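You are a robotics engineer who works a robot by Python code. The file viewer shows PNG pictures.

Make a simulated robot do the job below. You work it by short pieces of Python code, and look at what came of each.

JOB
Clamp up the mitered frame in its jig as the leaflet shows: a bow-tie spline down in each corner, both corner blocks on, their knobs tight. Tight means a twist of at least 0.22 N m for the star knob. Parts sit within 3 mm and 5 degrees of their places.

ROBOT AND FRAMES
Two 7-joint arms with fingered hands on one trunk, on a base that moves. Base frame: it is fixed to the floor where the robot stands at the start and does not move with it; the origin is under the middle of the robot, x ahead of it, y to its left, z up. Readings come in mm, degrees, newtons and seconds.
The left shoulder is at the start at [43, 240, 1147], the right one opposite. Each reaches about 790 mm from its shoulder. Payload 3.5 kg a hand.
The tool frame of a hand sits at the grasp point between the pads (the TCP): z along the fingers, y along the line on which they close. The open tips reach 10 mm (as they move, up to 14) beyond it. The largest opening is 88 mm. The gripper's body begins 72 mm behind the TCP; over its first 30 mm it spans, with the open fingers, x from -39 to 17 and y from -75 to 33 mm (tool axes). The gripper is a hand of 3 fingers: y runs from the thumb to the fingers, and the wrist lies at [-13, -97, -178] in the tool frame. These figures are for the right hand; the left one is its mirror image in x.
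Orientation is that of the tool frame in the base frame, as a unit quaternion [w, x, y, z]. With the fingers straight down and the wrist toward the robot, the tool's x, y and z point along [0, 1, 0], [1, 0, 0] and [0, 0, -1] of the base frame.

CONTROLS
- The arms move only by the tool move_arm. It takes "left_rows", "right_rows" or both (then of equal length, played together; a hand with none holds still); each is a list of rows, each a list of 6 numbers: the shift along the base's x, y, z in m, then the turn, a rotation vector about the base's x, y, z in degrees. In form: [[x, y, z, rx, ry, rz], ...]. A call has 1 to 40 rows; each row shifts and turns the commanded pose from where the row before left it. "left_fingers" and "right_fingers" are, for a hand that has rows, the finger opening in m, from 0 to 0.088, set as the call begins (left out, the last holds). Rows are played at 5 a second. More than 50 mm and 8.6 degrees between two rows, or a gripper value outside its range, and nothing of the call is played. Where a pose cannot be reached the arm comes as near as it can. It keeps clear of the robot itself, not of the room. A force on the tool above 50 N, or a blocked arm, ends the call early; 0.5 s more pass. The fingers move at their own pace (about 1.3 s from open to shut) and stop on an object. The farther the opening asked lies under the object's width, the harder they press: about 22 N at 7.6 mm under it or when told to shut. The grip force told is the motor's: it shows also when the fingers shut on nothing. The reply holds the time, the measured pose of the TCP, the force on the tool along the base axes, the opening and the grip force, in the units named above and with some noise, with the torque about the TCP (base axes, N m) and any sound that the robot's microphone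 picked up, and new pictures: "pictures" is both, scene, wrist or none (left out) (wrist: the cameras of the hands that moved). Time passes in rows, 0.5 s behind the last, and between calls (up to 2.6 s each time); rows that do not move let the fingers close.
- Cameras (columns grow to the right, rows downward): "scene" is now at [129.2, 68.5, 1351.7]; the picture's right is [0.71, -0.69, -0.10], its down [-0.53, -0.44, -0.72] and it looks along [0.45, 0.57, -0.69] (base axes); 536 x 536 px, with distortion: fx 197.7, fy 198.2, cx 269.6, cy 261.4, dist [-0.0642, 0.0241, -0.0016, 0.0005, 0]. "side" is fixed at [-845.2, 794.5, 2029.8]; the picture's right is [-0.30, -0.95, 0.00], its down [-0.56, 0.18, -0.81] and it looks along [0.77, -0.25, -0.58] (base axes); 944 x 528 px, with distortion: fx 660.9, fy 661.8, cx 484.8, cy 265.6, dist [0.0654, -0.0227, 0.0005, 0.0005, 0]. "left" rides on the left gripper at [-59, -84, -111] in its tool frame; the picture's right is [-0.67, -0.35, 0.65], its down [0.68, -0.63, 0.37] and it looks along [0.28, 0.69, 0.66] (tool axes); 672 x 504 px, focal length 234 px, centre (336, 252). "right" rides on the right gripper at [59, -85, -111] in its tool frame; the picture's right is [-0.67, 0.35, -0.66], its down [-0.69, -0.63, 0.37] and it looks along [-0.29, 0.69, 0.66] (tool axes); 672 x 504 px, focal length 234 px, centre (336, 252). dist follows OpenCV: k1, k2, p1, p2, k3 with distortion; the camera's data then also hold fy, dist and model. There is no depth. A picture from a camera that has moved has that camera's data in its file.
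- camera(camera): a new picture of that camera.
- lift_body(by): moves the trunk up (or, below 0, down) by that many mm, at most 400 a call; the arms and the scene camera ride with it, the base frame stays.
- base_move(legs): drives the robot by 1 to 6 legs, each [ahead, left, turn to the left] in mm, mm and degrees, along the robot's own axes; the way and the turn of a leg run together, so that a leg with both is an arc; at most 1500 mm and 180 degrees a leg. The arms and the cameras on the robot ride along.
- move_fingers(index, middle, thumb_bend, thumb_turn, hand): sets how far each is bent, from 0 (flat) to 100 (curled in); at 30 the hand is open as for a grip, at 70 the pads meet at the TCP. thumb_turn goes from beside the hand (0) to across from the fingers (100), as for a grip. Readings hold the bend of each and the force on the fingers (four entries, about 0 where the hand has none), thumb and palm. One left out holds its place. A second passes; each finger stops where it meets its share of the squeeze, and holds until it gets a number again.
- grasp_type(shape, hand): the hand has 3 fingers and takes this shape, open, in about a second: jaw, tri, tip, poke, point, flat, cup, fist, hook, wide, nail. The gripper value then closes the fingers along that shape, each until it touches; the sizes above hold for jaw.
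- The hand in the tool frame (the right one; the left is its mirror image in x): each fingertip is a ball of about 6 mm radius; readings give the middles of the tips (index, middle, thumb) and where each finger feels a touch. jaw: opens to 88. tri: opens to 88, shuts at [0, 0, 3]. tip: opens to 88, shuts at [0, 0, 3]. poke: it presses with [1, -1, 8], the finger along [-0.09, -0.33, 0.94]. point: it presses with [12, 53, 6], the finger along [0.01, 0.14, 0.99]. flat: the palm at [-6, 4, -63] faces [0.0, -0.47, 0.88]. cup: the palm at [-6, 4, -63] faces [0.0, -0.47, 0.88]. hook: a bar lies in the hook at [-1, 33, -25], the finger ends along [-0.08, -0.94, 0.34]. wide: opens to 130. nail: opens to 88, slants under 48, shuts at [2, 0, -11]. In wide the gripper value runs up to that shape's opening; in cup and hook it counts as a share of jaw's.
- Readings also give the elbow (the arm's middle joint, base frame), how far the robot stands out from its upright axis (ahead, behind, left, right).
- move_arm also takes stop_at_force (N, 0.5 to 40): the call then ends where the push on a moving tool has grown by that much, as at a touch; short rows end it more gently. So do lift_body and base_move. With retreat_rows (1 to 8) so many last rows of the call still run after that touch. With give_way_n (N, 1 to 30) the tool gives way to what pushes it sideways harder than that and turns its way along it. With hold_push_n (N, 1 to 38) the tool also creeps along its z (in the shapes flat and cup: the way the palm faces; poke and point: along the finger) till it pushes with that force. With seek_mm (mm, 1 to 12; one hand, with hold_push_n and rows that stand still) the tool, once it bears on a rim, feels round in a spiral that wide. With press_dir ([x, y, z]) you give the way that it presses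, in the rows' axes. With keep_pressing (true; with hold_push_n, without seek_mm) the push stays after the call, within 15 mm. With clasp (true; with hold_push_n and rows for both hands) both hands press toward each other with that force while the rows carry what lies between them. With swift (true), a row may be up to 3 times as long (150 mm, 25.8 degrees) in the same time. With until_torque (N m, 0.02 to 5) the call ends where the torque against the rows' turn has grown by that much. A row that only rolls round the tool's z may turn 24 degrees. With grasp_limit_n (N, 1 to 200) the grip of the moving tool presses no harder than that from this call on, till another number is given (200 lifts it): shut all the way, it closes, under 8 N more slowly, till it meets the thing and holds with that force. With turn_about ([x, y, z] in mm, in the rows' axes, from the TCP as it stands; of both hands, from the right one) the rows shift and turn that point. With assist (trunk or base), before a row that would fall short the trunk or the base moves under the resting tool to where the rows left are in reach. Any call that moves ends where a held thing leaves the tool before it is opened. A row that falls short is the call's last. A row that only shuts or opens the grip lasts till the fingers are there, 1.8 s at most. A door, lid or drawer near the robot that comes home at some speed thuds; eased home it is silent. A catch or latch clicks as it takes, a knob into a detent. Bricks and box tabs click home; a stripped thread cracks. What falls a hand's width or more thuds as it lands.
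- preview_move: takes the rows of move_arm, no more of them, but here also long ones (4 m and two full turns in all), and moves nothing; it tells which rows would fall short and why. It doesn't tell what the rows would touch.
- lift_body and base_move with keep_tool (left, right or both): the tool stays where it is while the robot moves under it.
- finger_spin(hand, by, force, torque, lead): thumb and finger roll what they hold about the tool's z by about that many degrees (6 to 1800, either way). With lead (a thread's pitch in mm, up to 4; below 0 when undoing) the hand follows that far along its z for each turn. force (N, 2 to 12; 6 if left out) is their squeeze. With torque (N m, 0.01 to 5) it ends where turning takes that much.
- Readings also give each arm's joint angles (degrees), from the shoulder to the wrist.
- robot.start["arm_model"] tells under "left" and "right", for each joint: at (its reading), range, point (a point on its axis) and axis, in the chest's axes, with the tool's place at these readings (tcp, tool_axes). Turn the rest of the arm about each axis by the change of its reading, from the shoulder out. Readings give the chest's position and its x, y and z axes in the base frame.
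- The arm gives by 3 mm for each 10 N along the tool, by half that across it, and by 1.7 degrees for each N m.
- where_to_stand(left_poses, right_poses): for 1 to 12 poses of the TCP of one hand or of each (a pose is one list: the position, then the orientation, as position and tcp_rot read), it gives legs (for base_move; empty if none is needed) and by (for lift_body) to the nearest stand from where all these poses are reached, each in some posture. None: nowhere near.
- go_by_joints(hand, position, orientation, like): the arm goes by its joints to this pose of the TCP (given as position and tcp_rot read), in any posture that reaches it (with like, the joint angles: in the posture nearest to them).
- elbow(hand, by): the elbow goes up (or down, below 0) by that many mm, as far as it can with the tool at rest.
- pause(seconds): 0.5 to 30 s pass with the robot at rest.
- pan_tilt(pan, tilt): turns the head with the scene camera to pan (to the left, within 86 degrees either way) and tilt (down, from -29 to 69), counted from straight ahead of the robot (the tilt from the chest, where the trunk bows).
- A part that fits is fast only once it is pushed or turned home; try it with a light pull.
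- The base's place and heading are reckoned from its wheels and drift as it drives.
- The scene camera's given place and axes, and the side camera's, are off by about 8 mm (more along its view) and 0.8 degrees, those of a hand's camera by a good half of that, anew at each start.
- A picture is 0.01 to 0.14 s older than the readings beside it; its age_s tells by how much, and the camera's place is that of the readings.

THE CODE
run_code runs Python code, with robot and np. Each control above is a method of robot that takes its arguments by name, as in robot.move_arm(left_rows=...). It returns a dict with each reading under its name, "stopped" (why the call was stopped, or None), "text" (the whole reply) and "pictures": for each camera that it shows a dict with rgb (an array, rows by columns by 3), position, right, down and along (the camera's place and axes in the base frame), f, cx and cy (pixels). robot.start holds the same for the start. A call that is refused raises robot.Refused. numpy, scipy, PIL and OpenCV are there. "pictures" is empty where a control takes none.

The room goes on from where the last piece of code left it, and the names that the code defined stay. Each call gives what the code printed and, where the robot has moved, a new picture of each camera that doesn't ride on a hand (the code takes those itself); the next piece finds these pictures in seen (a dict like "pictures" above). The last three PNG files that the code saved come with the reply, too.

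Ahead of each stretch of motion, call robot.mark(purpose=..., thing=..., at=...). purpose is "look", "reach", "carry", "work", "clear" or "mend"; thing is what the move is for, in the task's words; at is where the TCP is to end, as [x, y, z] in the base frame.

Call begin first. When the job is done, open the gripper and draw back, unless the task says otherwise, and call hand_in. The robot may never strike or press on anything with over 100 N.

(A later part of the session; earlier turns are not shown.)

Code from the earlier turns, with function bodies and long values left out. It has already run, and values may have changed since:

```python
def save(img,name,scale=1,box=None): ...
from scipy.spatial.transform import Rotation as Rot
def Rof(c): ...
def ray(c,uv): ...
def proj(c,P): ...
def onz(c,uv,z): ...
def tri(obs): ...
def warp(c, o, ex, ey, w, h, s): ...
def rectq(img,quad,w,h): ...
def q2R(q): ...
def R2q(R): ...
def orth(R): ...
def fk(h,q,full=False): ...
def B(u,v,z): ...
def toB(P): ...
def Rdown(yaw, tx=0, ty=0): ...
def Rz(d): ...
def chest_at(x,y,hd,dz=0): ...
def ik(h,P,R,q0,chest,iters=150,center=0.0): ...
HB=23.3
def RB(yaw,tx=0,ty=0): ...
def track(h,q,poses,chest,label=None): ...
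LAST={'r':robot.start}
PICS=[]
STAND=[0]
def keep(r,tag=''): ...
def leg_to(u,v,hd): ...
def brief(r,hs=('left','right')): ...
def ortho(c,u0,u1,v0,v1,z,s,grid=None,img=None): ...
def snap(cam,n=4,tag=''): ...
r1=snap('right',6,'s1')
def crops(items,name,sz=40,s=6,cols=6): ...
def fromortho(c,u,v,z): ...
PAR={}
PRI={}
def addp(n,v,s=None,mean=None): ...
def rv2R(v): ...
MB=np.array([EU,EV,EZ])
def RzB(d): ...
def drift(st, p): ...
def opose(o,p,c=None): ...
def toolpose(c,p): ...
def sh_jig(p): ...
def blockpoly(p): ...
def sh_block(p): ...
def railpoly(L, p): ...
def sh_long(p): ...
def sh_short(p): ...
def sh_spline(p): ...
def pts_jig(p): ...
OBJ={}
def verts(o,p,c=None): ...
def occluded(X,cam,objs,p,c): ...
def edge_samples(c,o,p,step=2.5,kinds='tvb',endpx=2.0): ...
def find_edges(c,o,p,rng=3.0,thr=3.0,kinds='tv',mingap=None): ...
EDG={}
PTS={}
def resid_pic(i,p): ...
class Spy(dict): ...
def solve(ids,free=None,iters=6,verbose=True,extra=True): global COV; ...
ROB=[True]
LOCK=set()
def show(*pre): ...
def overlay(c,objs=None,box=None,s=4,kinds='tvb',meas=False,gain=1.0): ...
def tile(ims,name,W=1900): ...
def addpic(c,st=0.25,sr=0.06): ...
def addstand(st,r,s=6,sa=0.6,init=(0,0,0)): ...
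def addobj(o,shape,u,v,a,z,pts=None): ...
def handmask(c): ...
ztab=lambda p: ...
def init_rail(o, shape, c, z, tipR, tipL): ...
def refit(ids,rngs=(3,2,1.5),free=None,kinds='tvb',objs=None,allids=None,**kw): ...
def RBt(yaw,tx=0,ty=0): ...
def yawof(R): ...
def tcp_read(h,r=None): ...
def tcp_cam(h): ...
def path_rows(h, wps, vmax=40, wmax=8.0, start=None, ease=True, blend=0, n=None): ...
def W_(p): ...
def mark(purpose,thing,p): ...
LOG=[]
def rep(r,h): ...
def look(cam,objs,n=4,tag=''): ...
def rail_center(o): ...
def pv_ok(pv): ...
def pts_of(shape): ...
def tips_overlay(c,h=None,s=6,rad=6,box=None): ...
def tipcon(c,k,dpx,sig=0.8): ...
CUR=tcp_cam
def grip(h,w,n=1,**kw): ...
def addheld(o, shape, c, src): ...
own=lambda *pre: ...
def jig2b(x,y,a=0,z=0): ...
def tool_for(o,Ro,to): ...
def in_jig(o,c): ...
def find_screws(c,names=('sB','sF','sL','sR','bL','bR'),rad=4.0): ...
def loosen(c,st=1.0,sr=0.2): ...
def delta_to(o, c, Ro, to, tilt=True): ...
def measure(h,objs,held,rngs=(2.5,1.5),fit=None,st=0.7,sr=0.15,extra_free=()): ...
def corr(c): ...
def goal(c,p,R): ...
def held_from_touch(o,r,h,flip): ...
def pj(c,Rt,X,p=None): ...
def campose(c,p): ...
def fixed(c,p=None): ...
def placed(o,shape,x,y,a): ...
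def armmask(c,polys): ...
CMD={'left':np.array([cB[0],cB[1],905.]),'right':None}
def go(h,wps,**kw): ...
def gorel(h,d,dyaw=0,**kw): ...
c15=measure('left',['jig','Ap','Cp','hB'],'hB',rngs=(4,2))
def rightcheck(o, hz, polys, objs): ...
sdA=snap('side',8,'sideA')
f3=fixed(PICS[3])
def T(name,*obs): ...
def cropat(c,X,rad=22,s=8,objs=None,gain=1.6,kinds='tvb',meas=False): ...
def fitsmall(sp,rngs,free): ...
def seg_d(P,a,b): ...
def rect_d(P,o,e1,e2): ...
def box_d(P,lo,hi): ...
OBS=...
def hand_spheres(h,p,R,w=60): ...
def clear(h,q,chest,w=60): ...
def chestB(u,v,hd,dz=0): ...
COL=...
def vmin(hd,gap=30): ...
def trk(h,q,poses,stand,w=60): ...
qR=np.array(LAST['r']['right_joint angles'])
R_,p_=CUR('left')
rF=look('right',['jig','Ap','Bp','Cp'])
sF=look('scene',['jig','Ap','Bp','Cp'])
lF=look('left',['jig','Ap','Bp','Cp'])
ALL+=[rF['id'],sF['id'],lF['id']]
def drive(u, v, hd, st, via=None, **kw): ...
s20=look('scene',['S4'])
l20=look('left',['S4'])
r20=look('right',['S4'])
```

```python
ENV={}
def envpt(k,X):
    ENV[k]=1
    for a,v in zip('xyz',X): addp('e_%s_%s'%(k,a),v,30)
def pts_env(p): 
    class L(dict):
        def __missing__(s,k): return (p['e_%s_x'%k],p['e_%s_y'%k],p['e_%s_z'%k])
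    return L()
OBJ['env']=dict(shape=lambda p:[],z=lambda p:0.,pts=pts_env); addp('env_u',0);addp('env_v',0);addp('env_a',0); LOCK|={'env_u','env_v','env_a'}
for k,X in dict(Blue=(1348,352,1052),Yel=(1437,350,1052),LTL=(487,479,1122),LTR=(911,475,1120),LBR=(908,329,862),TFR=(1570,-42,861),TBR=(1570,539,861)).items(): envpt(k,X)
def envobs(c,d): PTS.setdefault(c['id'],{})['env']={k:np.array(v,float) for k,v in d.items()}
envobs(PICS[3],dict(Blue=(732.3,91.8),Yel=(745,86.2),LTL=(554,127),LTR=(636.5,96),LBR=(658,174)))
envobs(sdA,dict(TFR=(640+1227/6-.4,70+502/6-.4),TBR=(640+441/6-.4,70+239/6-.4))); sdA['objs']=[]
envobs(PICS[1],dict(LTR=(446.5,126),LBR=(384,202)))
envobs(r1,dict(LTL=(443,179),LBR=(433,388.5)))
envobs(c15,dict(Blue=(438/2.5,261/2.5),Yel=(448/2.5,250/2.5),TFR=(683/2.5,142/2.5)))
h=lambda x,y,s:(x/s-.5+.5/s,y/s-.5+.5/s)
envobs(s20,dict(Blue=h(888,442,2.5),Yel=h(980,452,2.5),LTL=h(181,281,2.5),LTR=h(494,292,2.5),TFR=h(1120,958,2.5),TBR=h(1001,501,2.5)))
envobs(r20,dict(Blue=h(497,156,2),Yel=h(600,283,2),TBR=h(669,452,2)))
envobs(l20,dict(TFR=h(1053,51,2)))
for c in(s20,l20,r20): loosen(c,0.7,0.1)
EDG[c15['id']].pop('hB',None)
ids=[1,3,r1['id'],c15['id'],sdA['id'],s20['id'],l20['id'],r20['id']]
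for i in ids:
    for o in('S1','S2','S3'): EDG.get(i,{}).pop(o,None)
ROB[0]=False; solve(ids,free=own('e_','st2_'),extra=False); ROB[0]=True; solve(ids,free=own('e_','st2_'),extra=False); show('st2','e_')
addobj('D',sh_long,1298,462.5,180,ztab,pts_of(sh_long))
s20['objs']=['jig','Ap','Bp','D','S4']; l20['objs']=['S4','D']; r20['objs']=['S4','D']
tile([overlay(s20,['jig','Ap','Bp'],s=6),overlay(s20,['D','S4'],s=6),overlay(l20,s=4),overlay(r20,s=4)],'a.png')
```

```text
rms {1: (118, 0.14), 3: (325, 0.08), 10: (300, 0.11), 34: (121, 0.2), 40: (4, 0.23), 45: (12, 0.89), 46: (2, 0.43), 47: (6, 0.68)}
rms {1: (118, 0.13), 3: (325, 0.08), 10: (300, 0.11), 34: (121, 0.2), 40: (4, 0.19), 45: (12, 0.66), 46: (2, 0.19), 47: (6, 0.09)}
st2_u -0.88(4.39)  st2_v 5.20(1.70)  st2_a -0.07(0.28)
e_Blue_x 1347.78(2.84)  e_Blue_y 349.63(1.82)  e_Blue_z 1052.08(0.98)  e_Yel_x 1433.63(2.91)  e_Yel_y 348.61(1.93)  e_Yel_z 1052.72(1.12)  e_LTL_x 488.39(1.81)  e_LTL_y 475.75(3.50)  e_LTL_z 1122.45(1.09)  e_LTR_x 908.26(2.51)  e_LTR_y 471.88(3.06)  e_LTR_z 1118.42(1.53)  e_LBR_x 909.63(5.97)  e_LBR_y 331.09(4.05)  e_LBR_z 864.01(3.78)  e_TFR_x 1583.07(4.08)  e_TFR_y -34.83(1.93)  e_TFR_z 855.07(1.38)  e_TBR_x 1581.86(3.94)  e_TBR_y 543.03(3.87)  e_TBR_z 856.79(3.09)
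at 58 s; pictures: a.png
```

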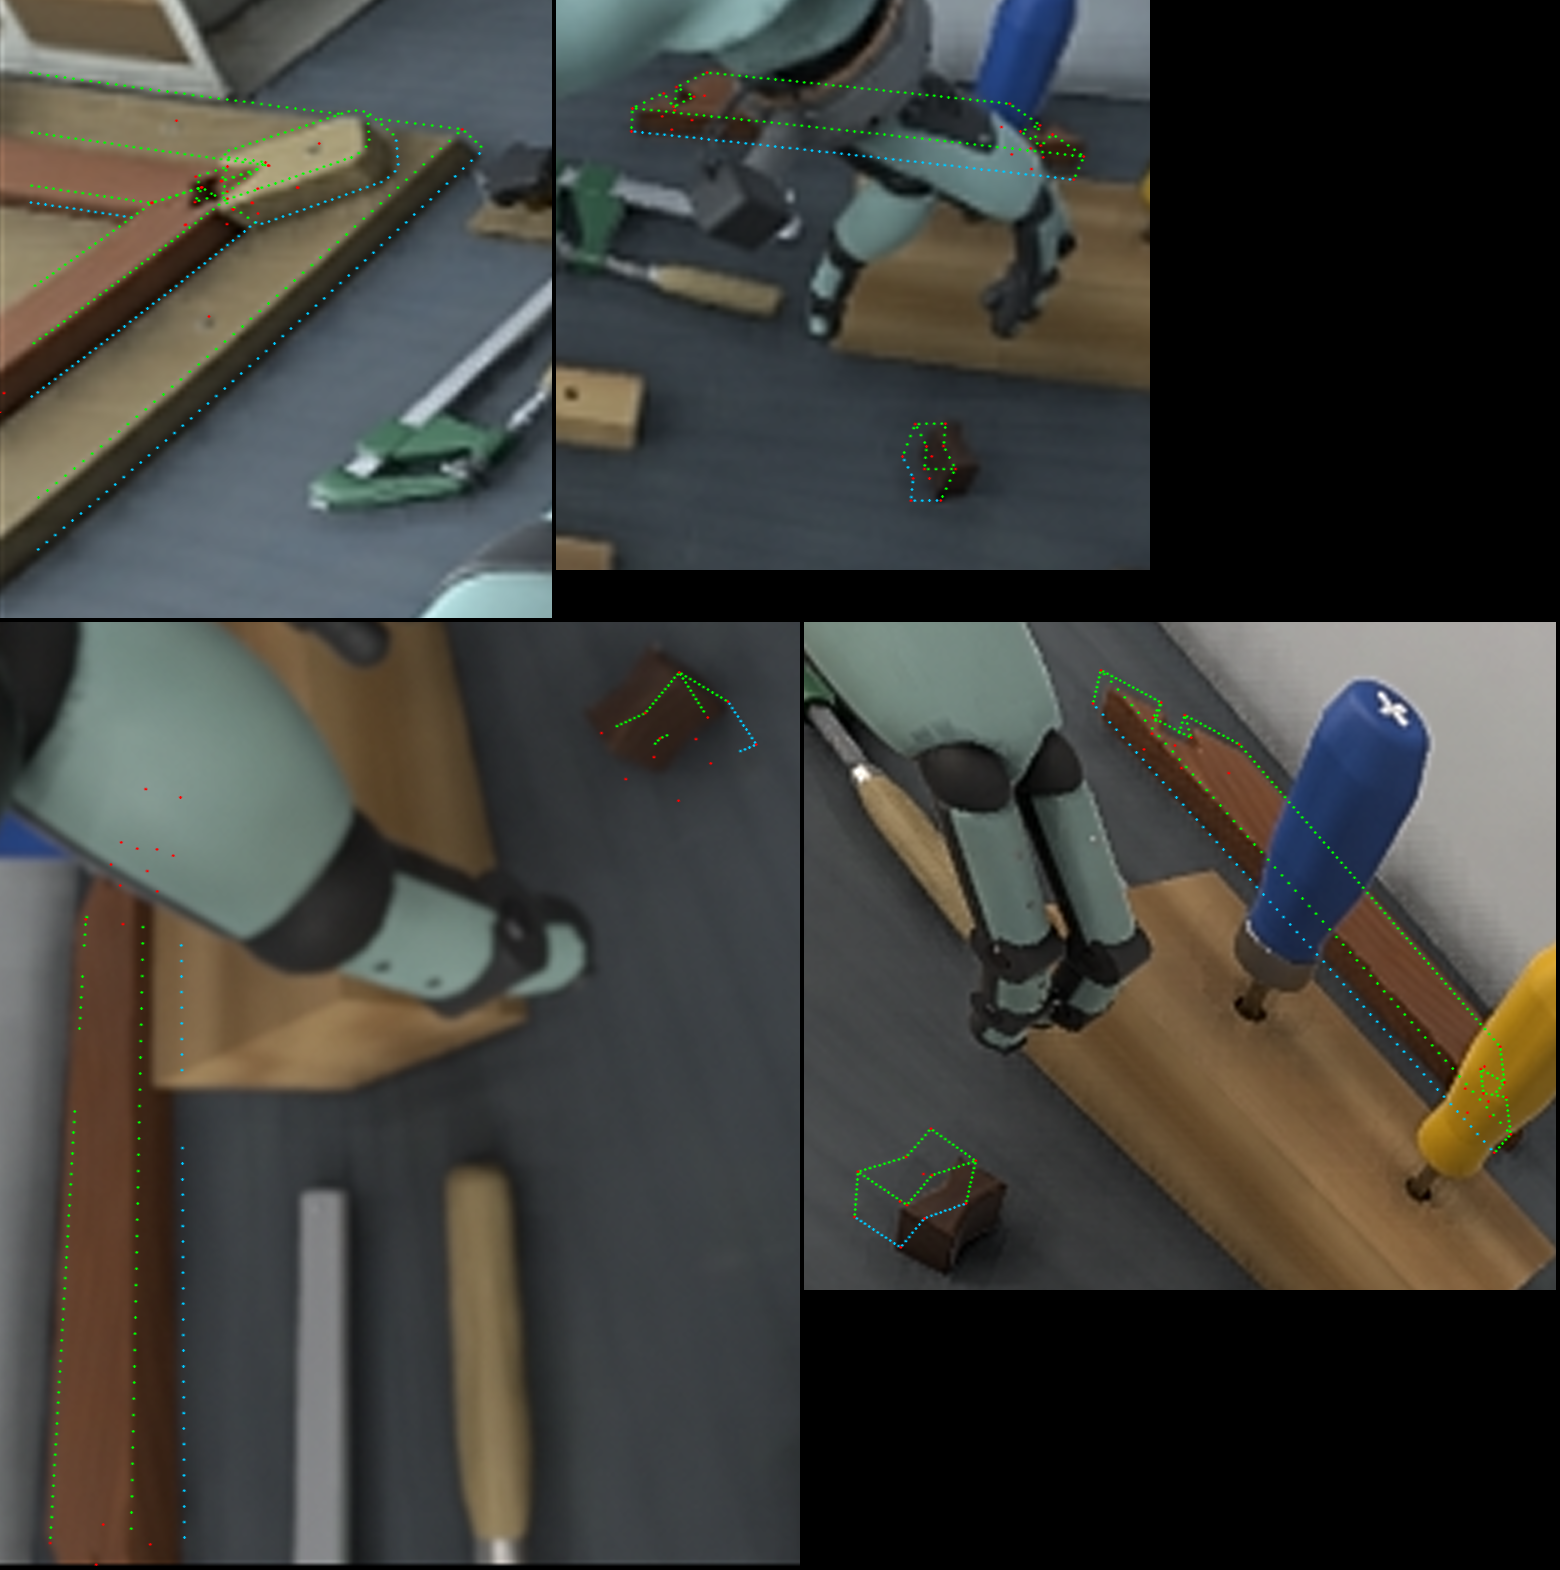

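```python
addp('st2_z',0,2.0)
for k in('TFR','TBR'): PRI['e_%s_z'%k]=(860.5,1.0)
fr20=fixed(r20); zt=ztab(PAR)
tp=toB(onz(fr20,[h(250,407,2),h(284,382,2),h(304,395,2),h(271,420,2)],zt+26.6)); print(tp)
m=tp.mean(0); d=(tp[1]+tp[2]-tp[0]-tp[3]); PAR.update(S4_u=m[0],S4_v=m[1],S4_a=np.degrees(np.arctan2(d[1],d[0])))
PAR['D_u']+=6; PAR['D_v']+=2
armmask(r20,[[(40,0),(150,0),(170,80),(192,140),(160,168),(138,160),(125,100),(90,70),(88,110),(55,105),(45,70)],[(235,65),(262,75),(258,100),(228,152),(205,140),(215,105)],[(285,130),(310,135),(305,160),(270,200),(250,190),(262,165)]])
armmask(s20,[[(0,320),(140,215),(290,135),(330,140),(340,190),(360,205),(360,240),(312,242),(297,222),(295,192),(190,250),(100,350)],[(340,172),(362,172),(360,200),(342,205)]])
l20['mask']=np.zeros((504,672),bool); armmask(l20,[[(0,200),(300,200),(340,230),(380,340),(375,365),(330,385),(262,390),(262,335),(200,330),(0,504)]]); l20['mask'][265:312,362:415]=False
for rg in(3,2,1.5,1.5):
    for c in(s20,l20,r20):
        EDG.setdefault(c['id'],{})
        for o in c['objs']: EDG[c['id']][o]=find_edges(c,o,PAR,rng=rg,kinds='tvb',thr=1.5)
    solve(ids,free=own('e_','st2_','S4_','D_','p45_','p46_','p47_'),extra=False,verbose=False)
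show('st2','S4_','D_','e_','p45_','p46_','p47_')
tile([overlay(s20,['jig','Ap','Bp'],s=6),cropat(s20,[PAR['S4_u'],PAR['S4_v'],875],15,10,['S4']),cropat(l20,[PAR['S4_u'],PAR['S4_v'],875],25,10,['S4']),cropat(r20,[PAR['S4_u'],PAR['S4_v'],875],22,10,['S4']),overlay(r20,['D'],s=5),overlay(l20,['D'],s=4)],'a.png')
```

```text
[[1352.17  221.66  887.36]
 [1346.03  247.85  887.36]
 [1358.16  250.72  887.36]
 [1363.93  224.36  887.36]]
st2_u -8.61(2.74)  st2_v 5.30(1.49)  st2_a -0.45(0.13)  st2_z 0.66(0.80)
S4_u 1348.27(2.17)  S4_v 237.99(1.57)  S4_a 107.46(1.32)
D_u 1299.62(2.19)  D_v 466.58(1.70)  D_a 181.61(0.23)
e_Blue_x 1343.62(2.07)  e_Blue_y 349.52(1.91)  e_Blue_z 1053.51(1.14)  e_Yel_x 1429.41(2.16)  e_Yel_y 348.18(2.06)  e_Yel_z 1054.00(1.28)  e_LTL_x 489.03(1.18)  e_LTL_y 477.40(1.90)  e_LTL_z 1122.20(0.87)  e_LTR_x 907.29(1.81)  e_LTR_y 470.81(2.40)  e_LTR_z 1118.68(1.45)  e_LBR_x 909.63(5.97)  e_LBR_y 331.09(4.05)  e_LBR_z 864.01(3.78)  e_TFR_x 1574.67(2.62)  e_TFR_y -36.23(1.85)  e_TFR_z 859.69(0.88)  e_TBR_x 1577.75(2.61)  e_TBR_y 539.64(2.87)  e_TBR_z 860.32(0.96)
p45_tx -0.10(0.64)  p45_ty 0.02(0.65)  p45_tz -0.48(0.63)  p45_rx -0.04(0.07)  p45_ry -0.03(0.06)  p45_rz -0.01(0.08)
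p46_tx 0.40(0.59)  p46_ty -0.38(0.57)  p46_tz 0.24(0.59)  p46_rx -0.09(0.07)  p46_ry -0.11(0.08)  p46_rz -0.01(0.09)
p47_tx -0.32(0.61)  p47_ty 0.37(0.58)  p47_tz 0.32(0.63)  p47_rx 0.05(0.08)  p47_ry 0.08(0.08)  p47_rz 0.00(0.09)
at 58 s; pictures: a.png
```

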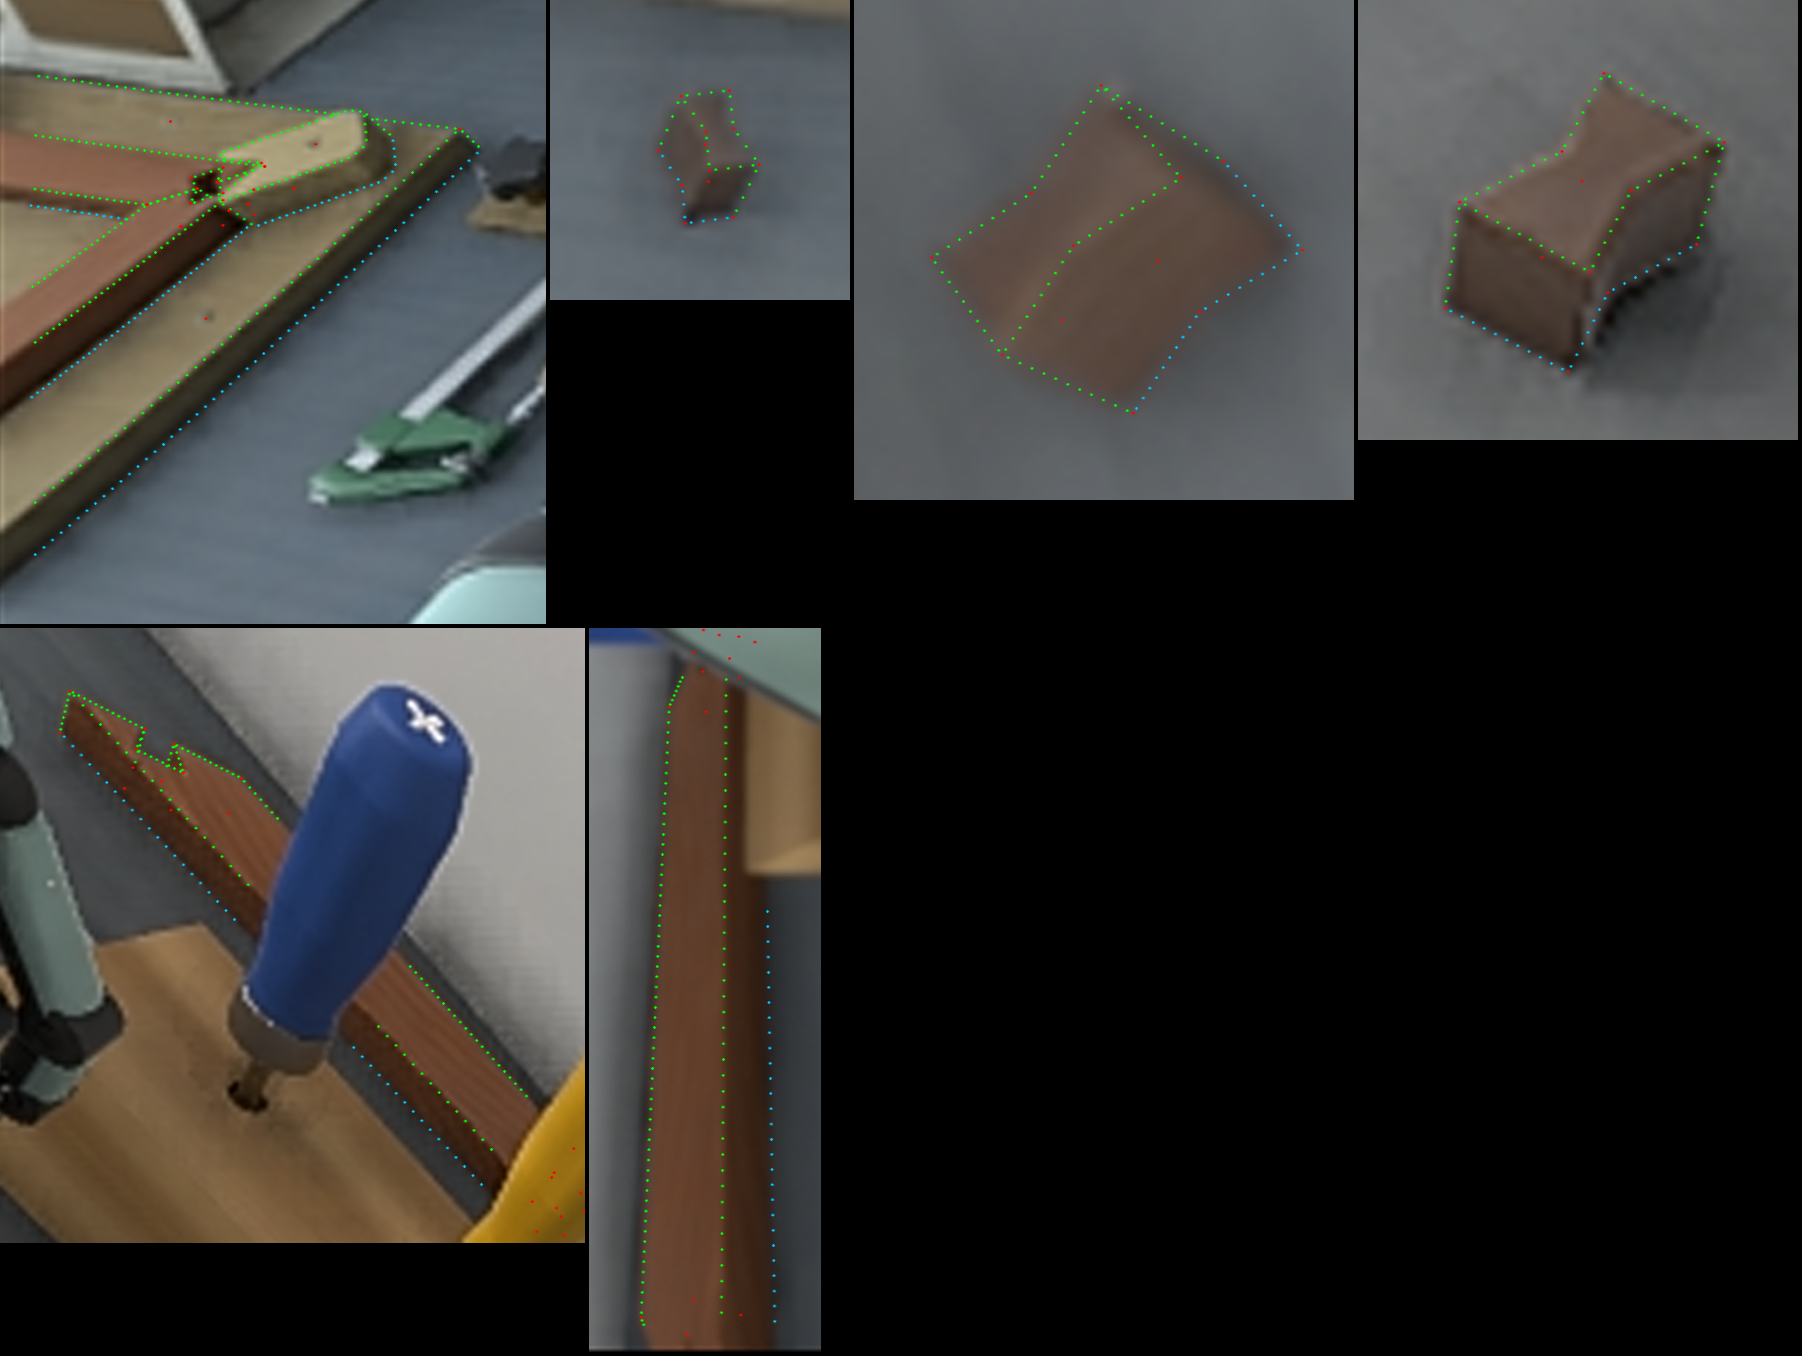

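```python
def spline_goal(o,h,yaw,ty=0,depth=5.0):
    R=RBt(yaw,0,ty); top=np.array([PAR[o+'_u'],PAR[o+'_v'],ztab(PAR)+PAR['spH']-depth])
    s=1 if h=='left' else -1
    return top-R@np.array([1.3*s,0,3.0]),R
p,R=spline_goal('S4','left',PAR['S4_a']-180); print(p)
mark('reach','bow-tie spline',p)
g,Rg=goal(l20,p,R)
r=go('left',[(g+[0,0,30],Rg,25),(g+[0,0,0.5],None,12)],fingers=28,blend=0.5,hold=1); print(r['left_fingertips'])
def nomask(c): c['mask']=None; return c
def in_tool(o,c):
    R,t=opose(o,PAR,c); Rt,tt=toolpose(c,PAR); top=t+R[:,2]*OBJ[o]['shape'](PAR)[0][2]; Rl=Rt.T@R
    print('  in tool: top',(Rt.T@(top-tt)).round(1),'yaw %.1f'%np.degrees(np.arctan2(Rl[1,0],Rl[0,0])),'axis',np.degrees(Rl[:2,2]).round(1))
l21=look('left',['S4']); r21=look('right',['S4']); loosen(l21,0.7,0.1); in_tool('S4',l21)
X=[PAR['S4_u'],PAR['S4_v'],875]
tile([cropat(nomask(l21),X,60,8,['S4']),cropat(nomask(r21),X,50,8,['S4'])],'a.png')
```

```text
[1348.66  236.75  885.4 ]
t 60.0 left p [1349.5  236.9  884.5] yaw -72.64 zax [-0.  0.] | cam [1349.6  236.1  885.1] -72.82 | F [ 0.  -0.4  0.7] T [-0.02  0.01  0.01] w 26.9 g 0.1 q [ 69  13 -52  80  84 -78  14] stopped None
  >> left joints allow a turn about the tool's z of: [60.0, -100.0]
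[[-5.3, 20.0, 4.4], [8.8, 19.7, 3.5], [-0.2, -20.9, 3.6]]
Traceback (most recent call last):
  File "code47", line 14, in <module>
    l21=look('left',['S4']); r21=look('right',['S4']); loosen(l21,0.7,0.1); in_tool('S4',l21)
                                                                            ~~~~~~~^^^^^^^^^^
  File "code47", line 12, in in_tool
    R,t=opose(o,PAR,c); Rt,tt=toolpose(c,PAR); top=t+R[:,2]*OBJ[o]['shape'](PAR)[0][2]; Rl=Rt.T@R
                              ~~~~~~~~^^^^^^^
KeyError: '_R'
at 60 s; pictures: scene, side
```

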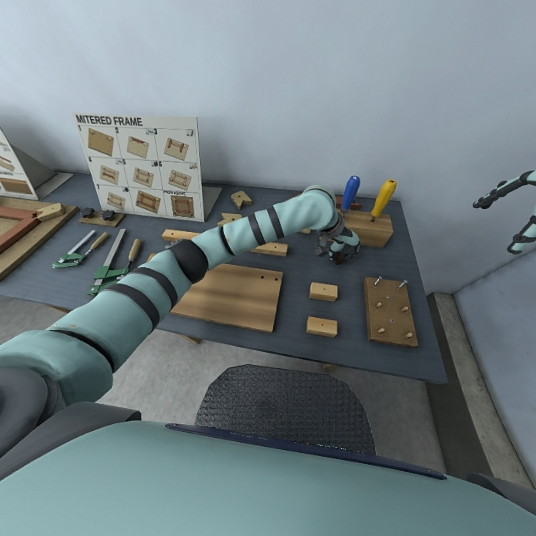

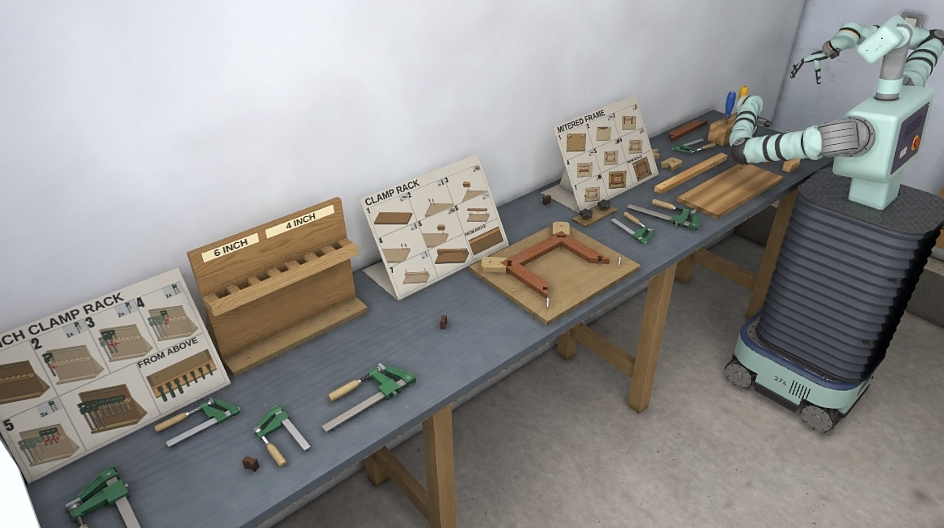

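```python
_look=look
def look(cam,objs,n=4,tag=''):
    c=_look(cam,objs,n,tag); campose(c,PAR); return c
campose(l21,PAR); campose(r21,PAR); in_tool('S4',l21)
s21=look('scene',['D'])
X=[PAR['S4_u'],PAR['S4_v'],875]
tile([cropat(nomask(l21),X,60,8,['S4']),cropat(nomask(r21),X,50,8,['S4'])],'a.png')
```

```text
in tool: top [ 2.2 -0.7 -2.3] yaw -0.3 axis [ 0.1 -0.1]
at 60 s; pictures: a.png
```

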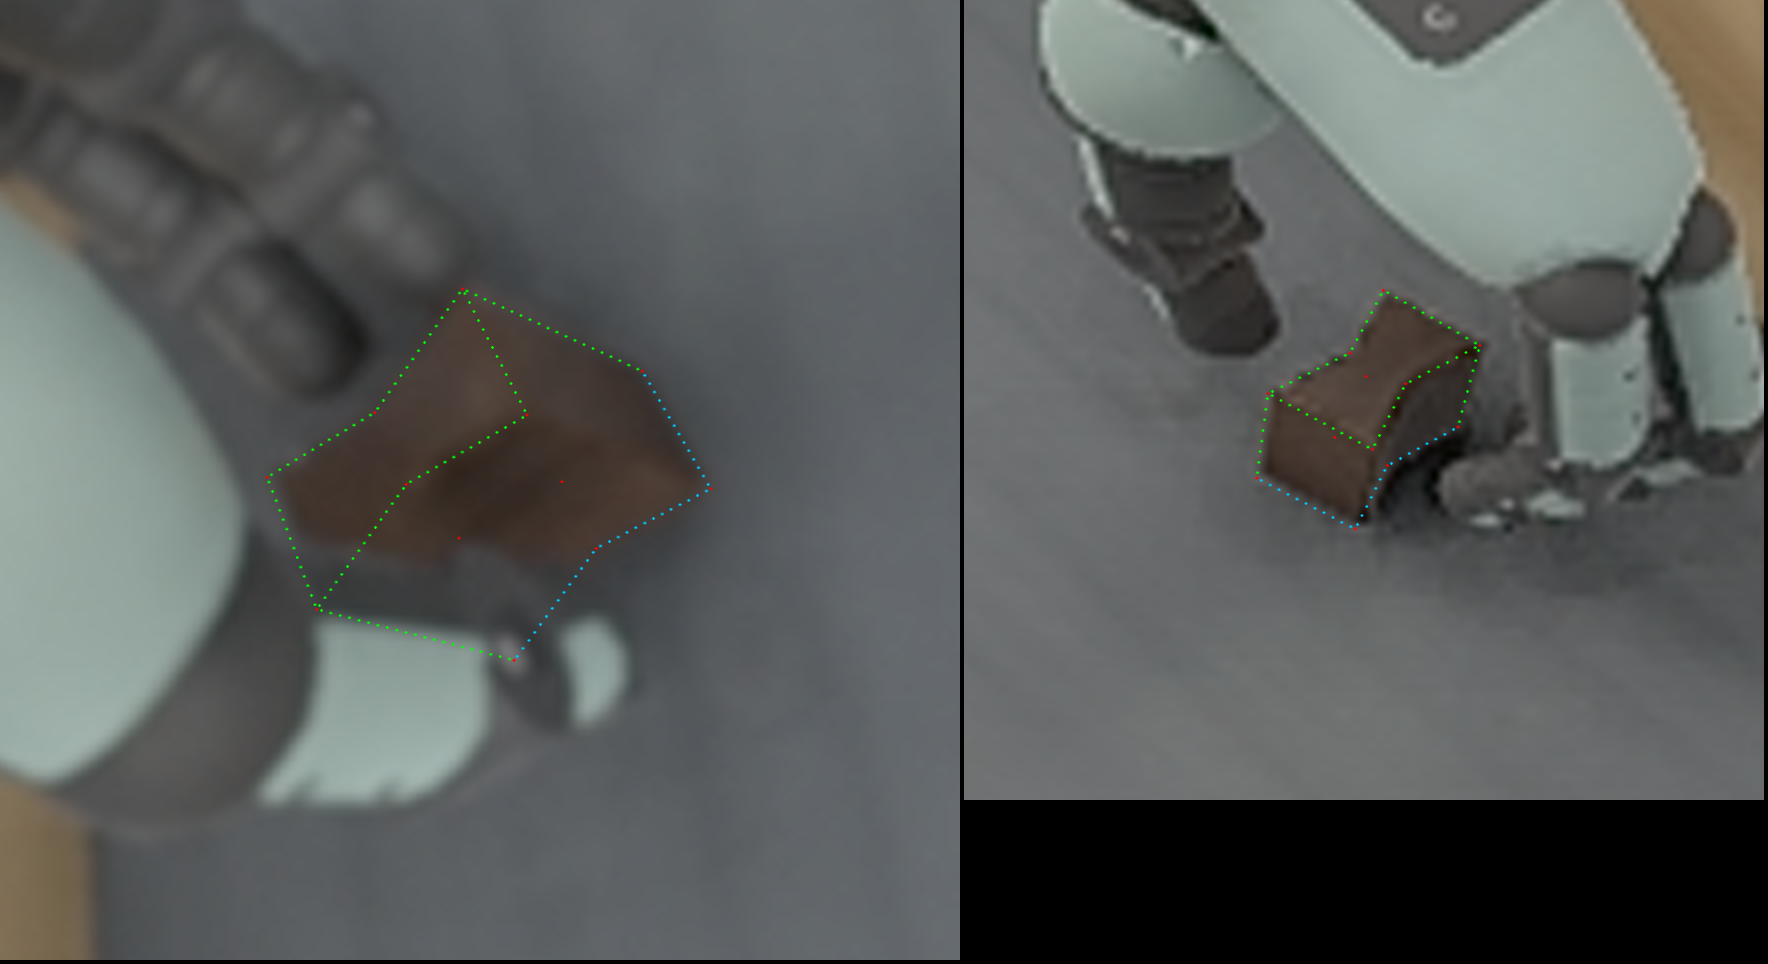

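```python
r=grip('left',0,n=3,grasp_limit_n=14)
l22=look('left',['hS']); r22=look('right',['S4']); addheld('hS',sh_spline,l22,'S4'); show('hS')
X=[PAR['S4_u'],PAR['S4_v'],875]
tile([cropat(nomask(l22),X,50,9,['hS']),cropat(nomask(r22),X,40,10,['S4'])],'a.png')
```

```text
t 61.7 left p [1349.5  236.9  884.6] yaw -72.64 zax [-0.  0.] | cam [1349.5  236.   885.3] -72.82 | F [0.4 0.5 0.1] T [ 0.04  0.01 -0.02] w 4.4 g 13.8 q [ 69  13 -52  80  84 -78  14] stopped None
  >> left_mean force: [-0.08, -0.07, 0.06]
  >> left_touch: [[-6.0, 4.6, 4.2], [9.9, 5.4, 3.4], [-1.1, -5.3, 2.2]]
  >> right_mean force: [0.02, -0.08, -0.04]
  >> left joints allow a turn about the tool's z of: [60.0, -100.0]
  tips [[-5.0, 8.0, 3.2], [8.7, 8.8, 3.0], [-0.3, -10.3, 3.3]] ff [9.5, 4.0, 0.1, 0.0, 13.7, 0.1]
hS_u 2.20(0.00)  hS_v -0.55(0.00)  hS_z 24.49(0.00)  hS_a -0.28(0.00)  hS_rx 0.00(0.00)  hS_ry 0.00(0.00)
at 62 s; pictures: scene, side, a.png
```

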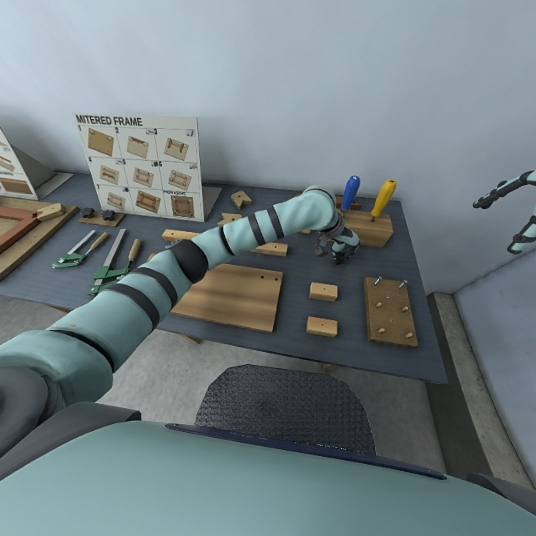

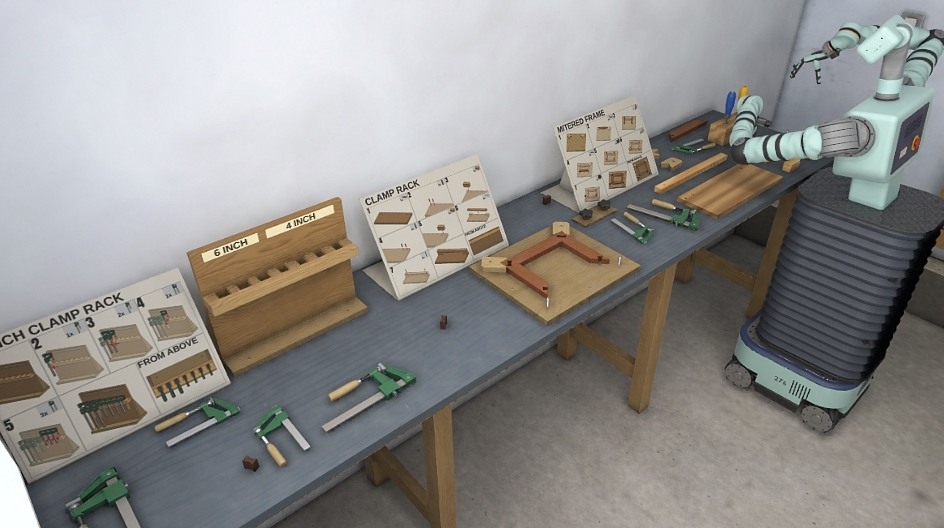

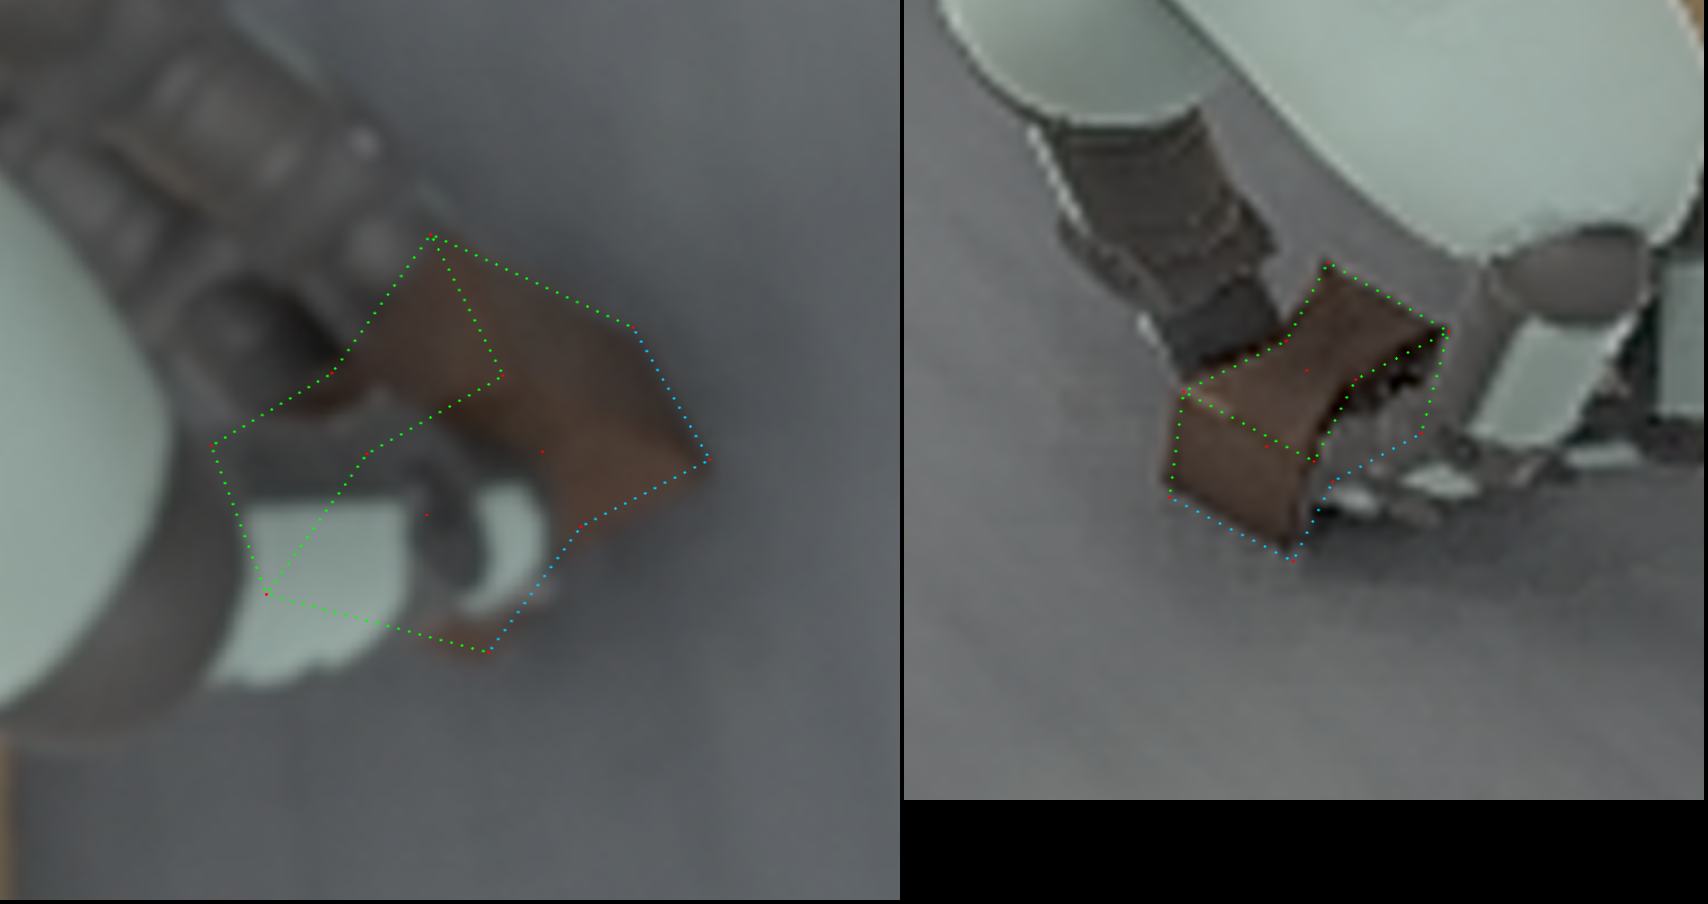

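```python
R_,p_=CUR('left')
mark('carry','bow-tie spline',(1030,150,1000))
r=go('left',[(p_+[0,0,45],None,22),((1270,195,975),RBt(-68)),((1030,150,1000),RBt(-50))],blend=0.9,vmax=46)
mark('reach','long rail of the frame',(1292,487,873))
r=drive(965,-298,30,3,via=[(1150,-325,10)])
s30=look('scene',['D']); r30=look('right',['D']); l30=look('left',['hS'])
print(r['left_width'],r['left_grasp_force'],r.get('left_touch'))
save(s30['rgb'],'a.png',2.5); save(r30['rgb'],'b.png',2); tile([overlay(nomask(l30),['hS'],box=(290,240,400,340),s=8,gain=1.5)],'c.png')
```

```text
t 64.5 left p [1031.   150.7 1000.9] yaw -49.74 zax [0.   0.01] | cam [1030.6  150.8 1000.8] -49.81 | F [ 0.3 -0.5  0.6] T [0.03 0.01 0.  ] w 4.3 g 14.5 q [ 44  73 -22 130 109 -83  31] stopped None
  >> left_touch: [[-5.3, 5.1, 4.4], [10.4, 4.5, 3.8], [-1.3, -6.0, 2.4]]
  >> left joints allow a turn about the tool's z of: [80.0, -90.0]
legs [[-60.3, 107.6, 6.5], [89.1, 165.4, 20.0]]
t 67.5 stopped None base [499.0, -783.5, 54.0] [ 967.91 -304.7 ]
  >> left_touch: [[-6.0, 5.4, 4.3], [10.1, 4.4, 3.0], [-1.1, -6.0, 3.7]]
4.3 14.5 [[-6.0, 5.4, 4.3], [10.1, 4.4, 3.0], [-1.1, -6.0, 3.7]]
at 68 s; pictures: scene, side, a.png, b.png, c.png
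```

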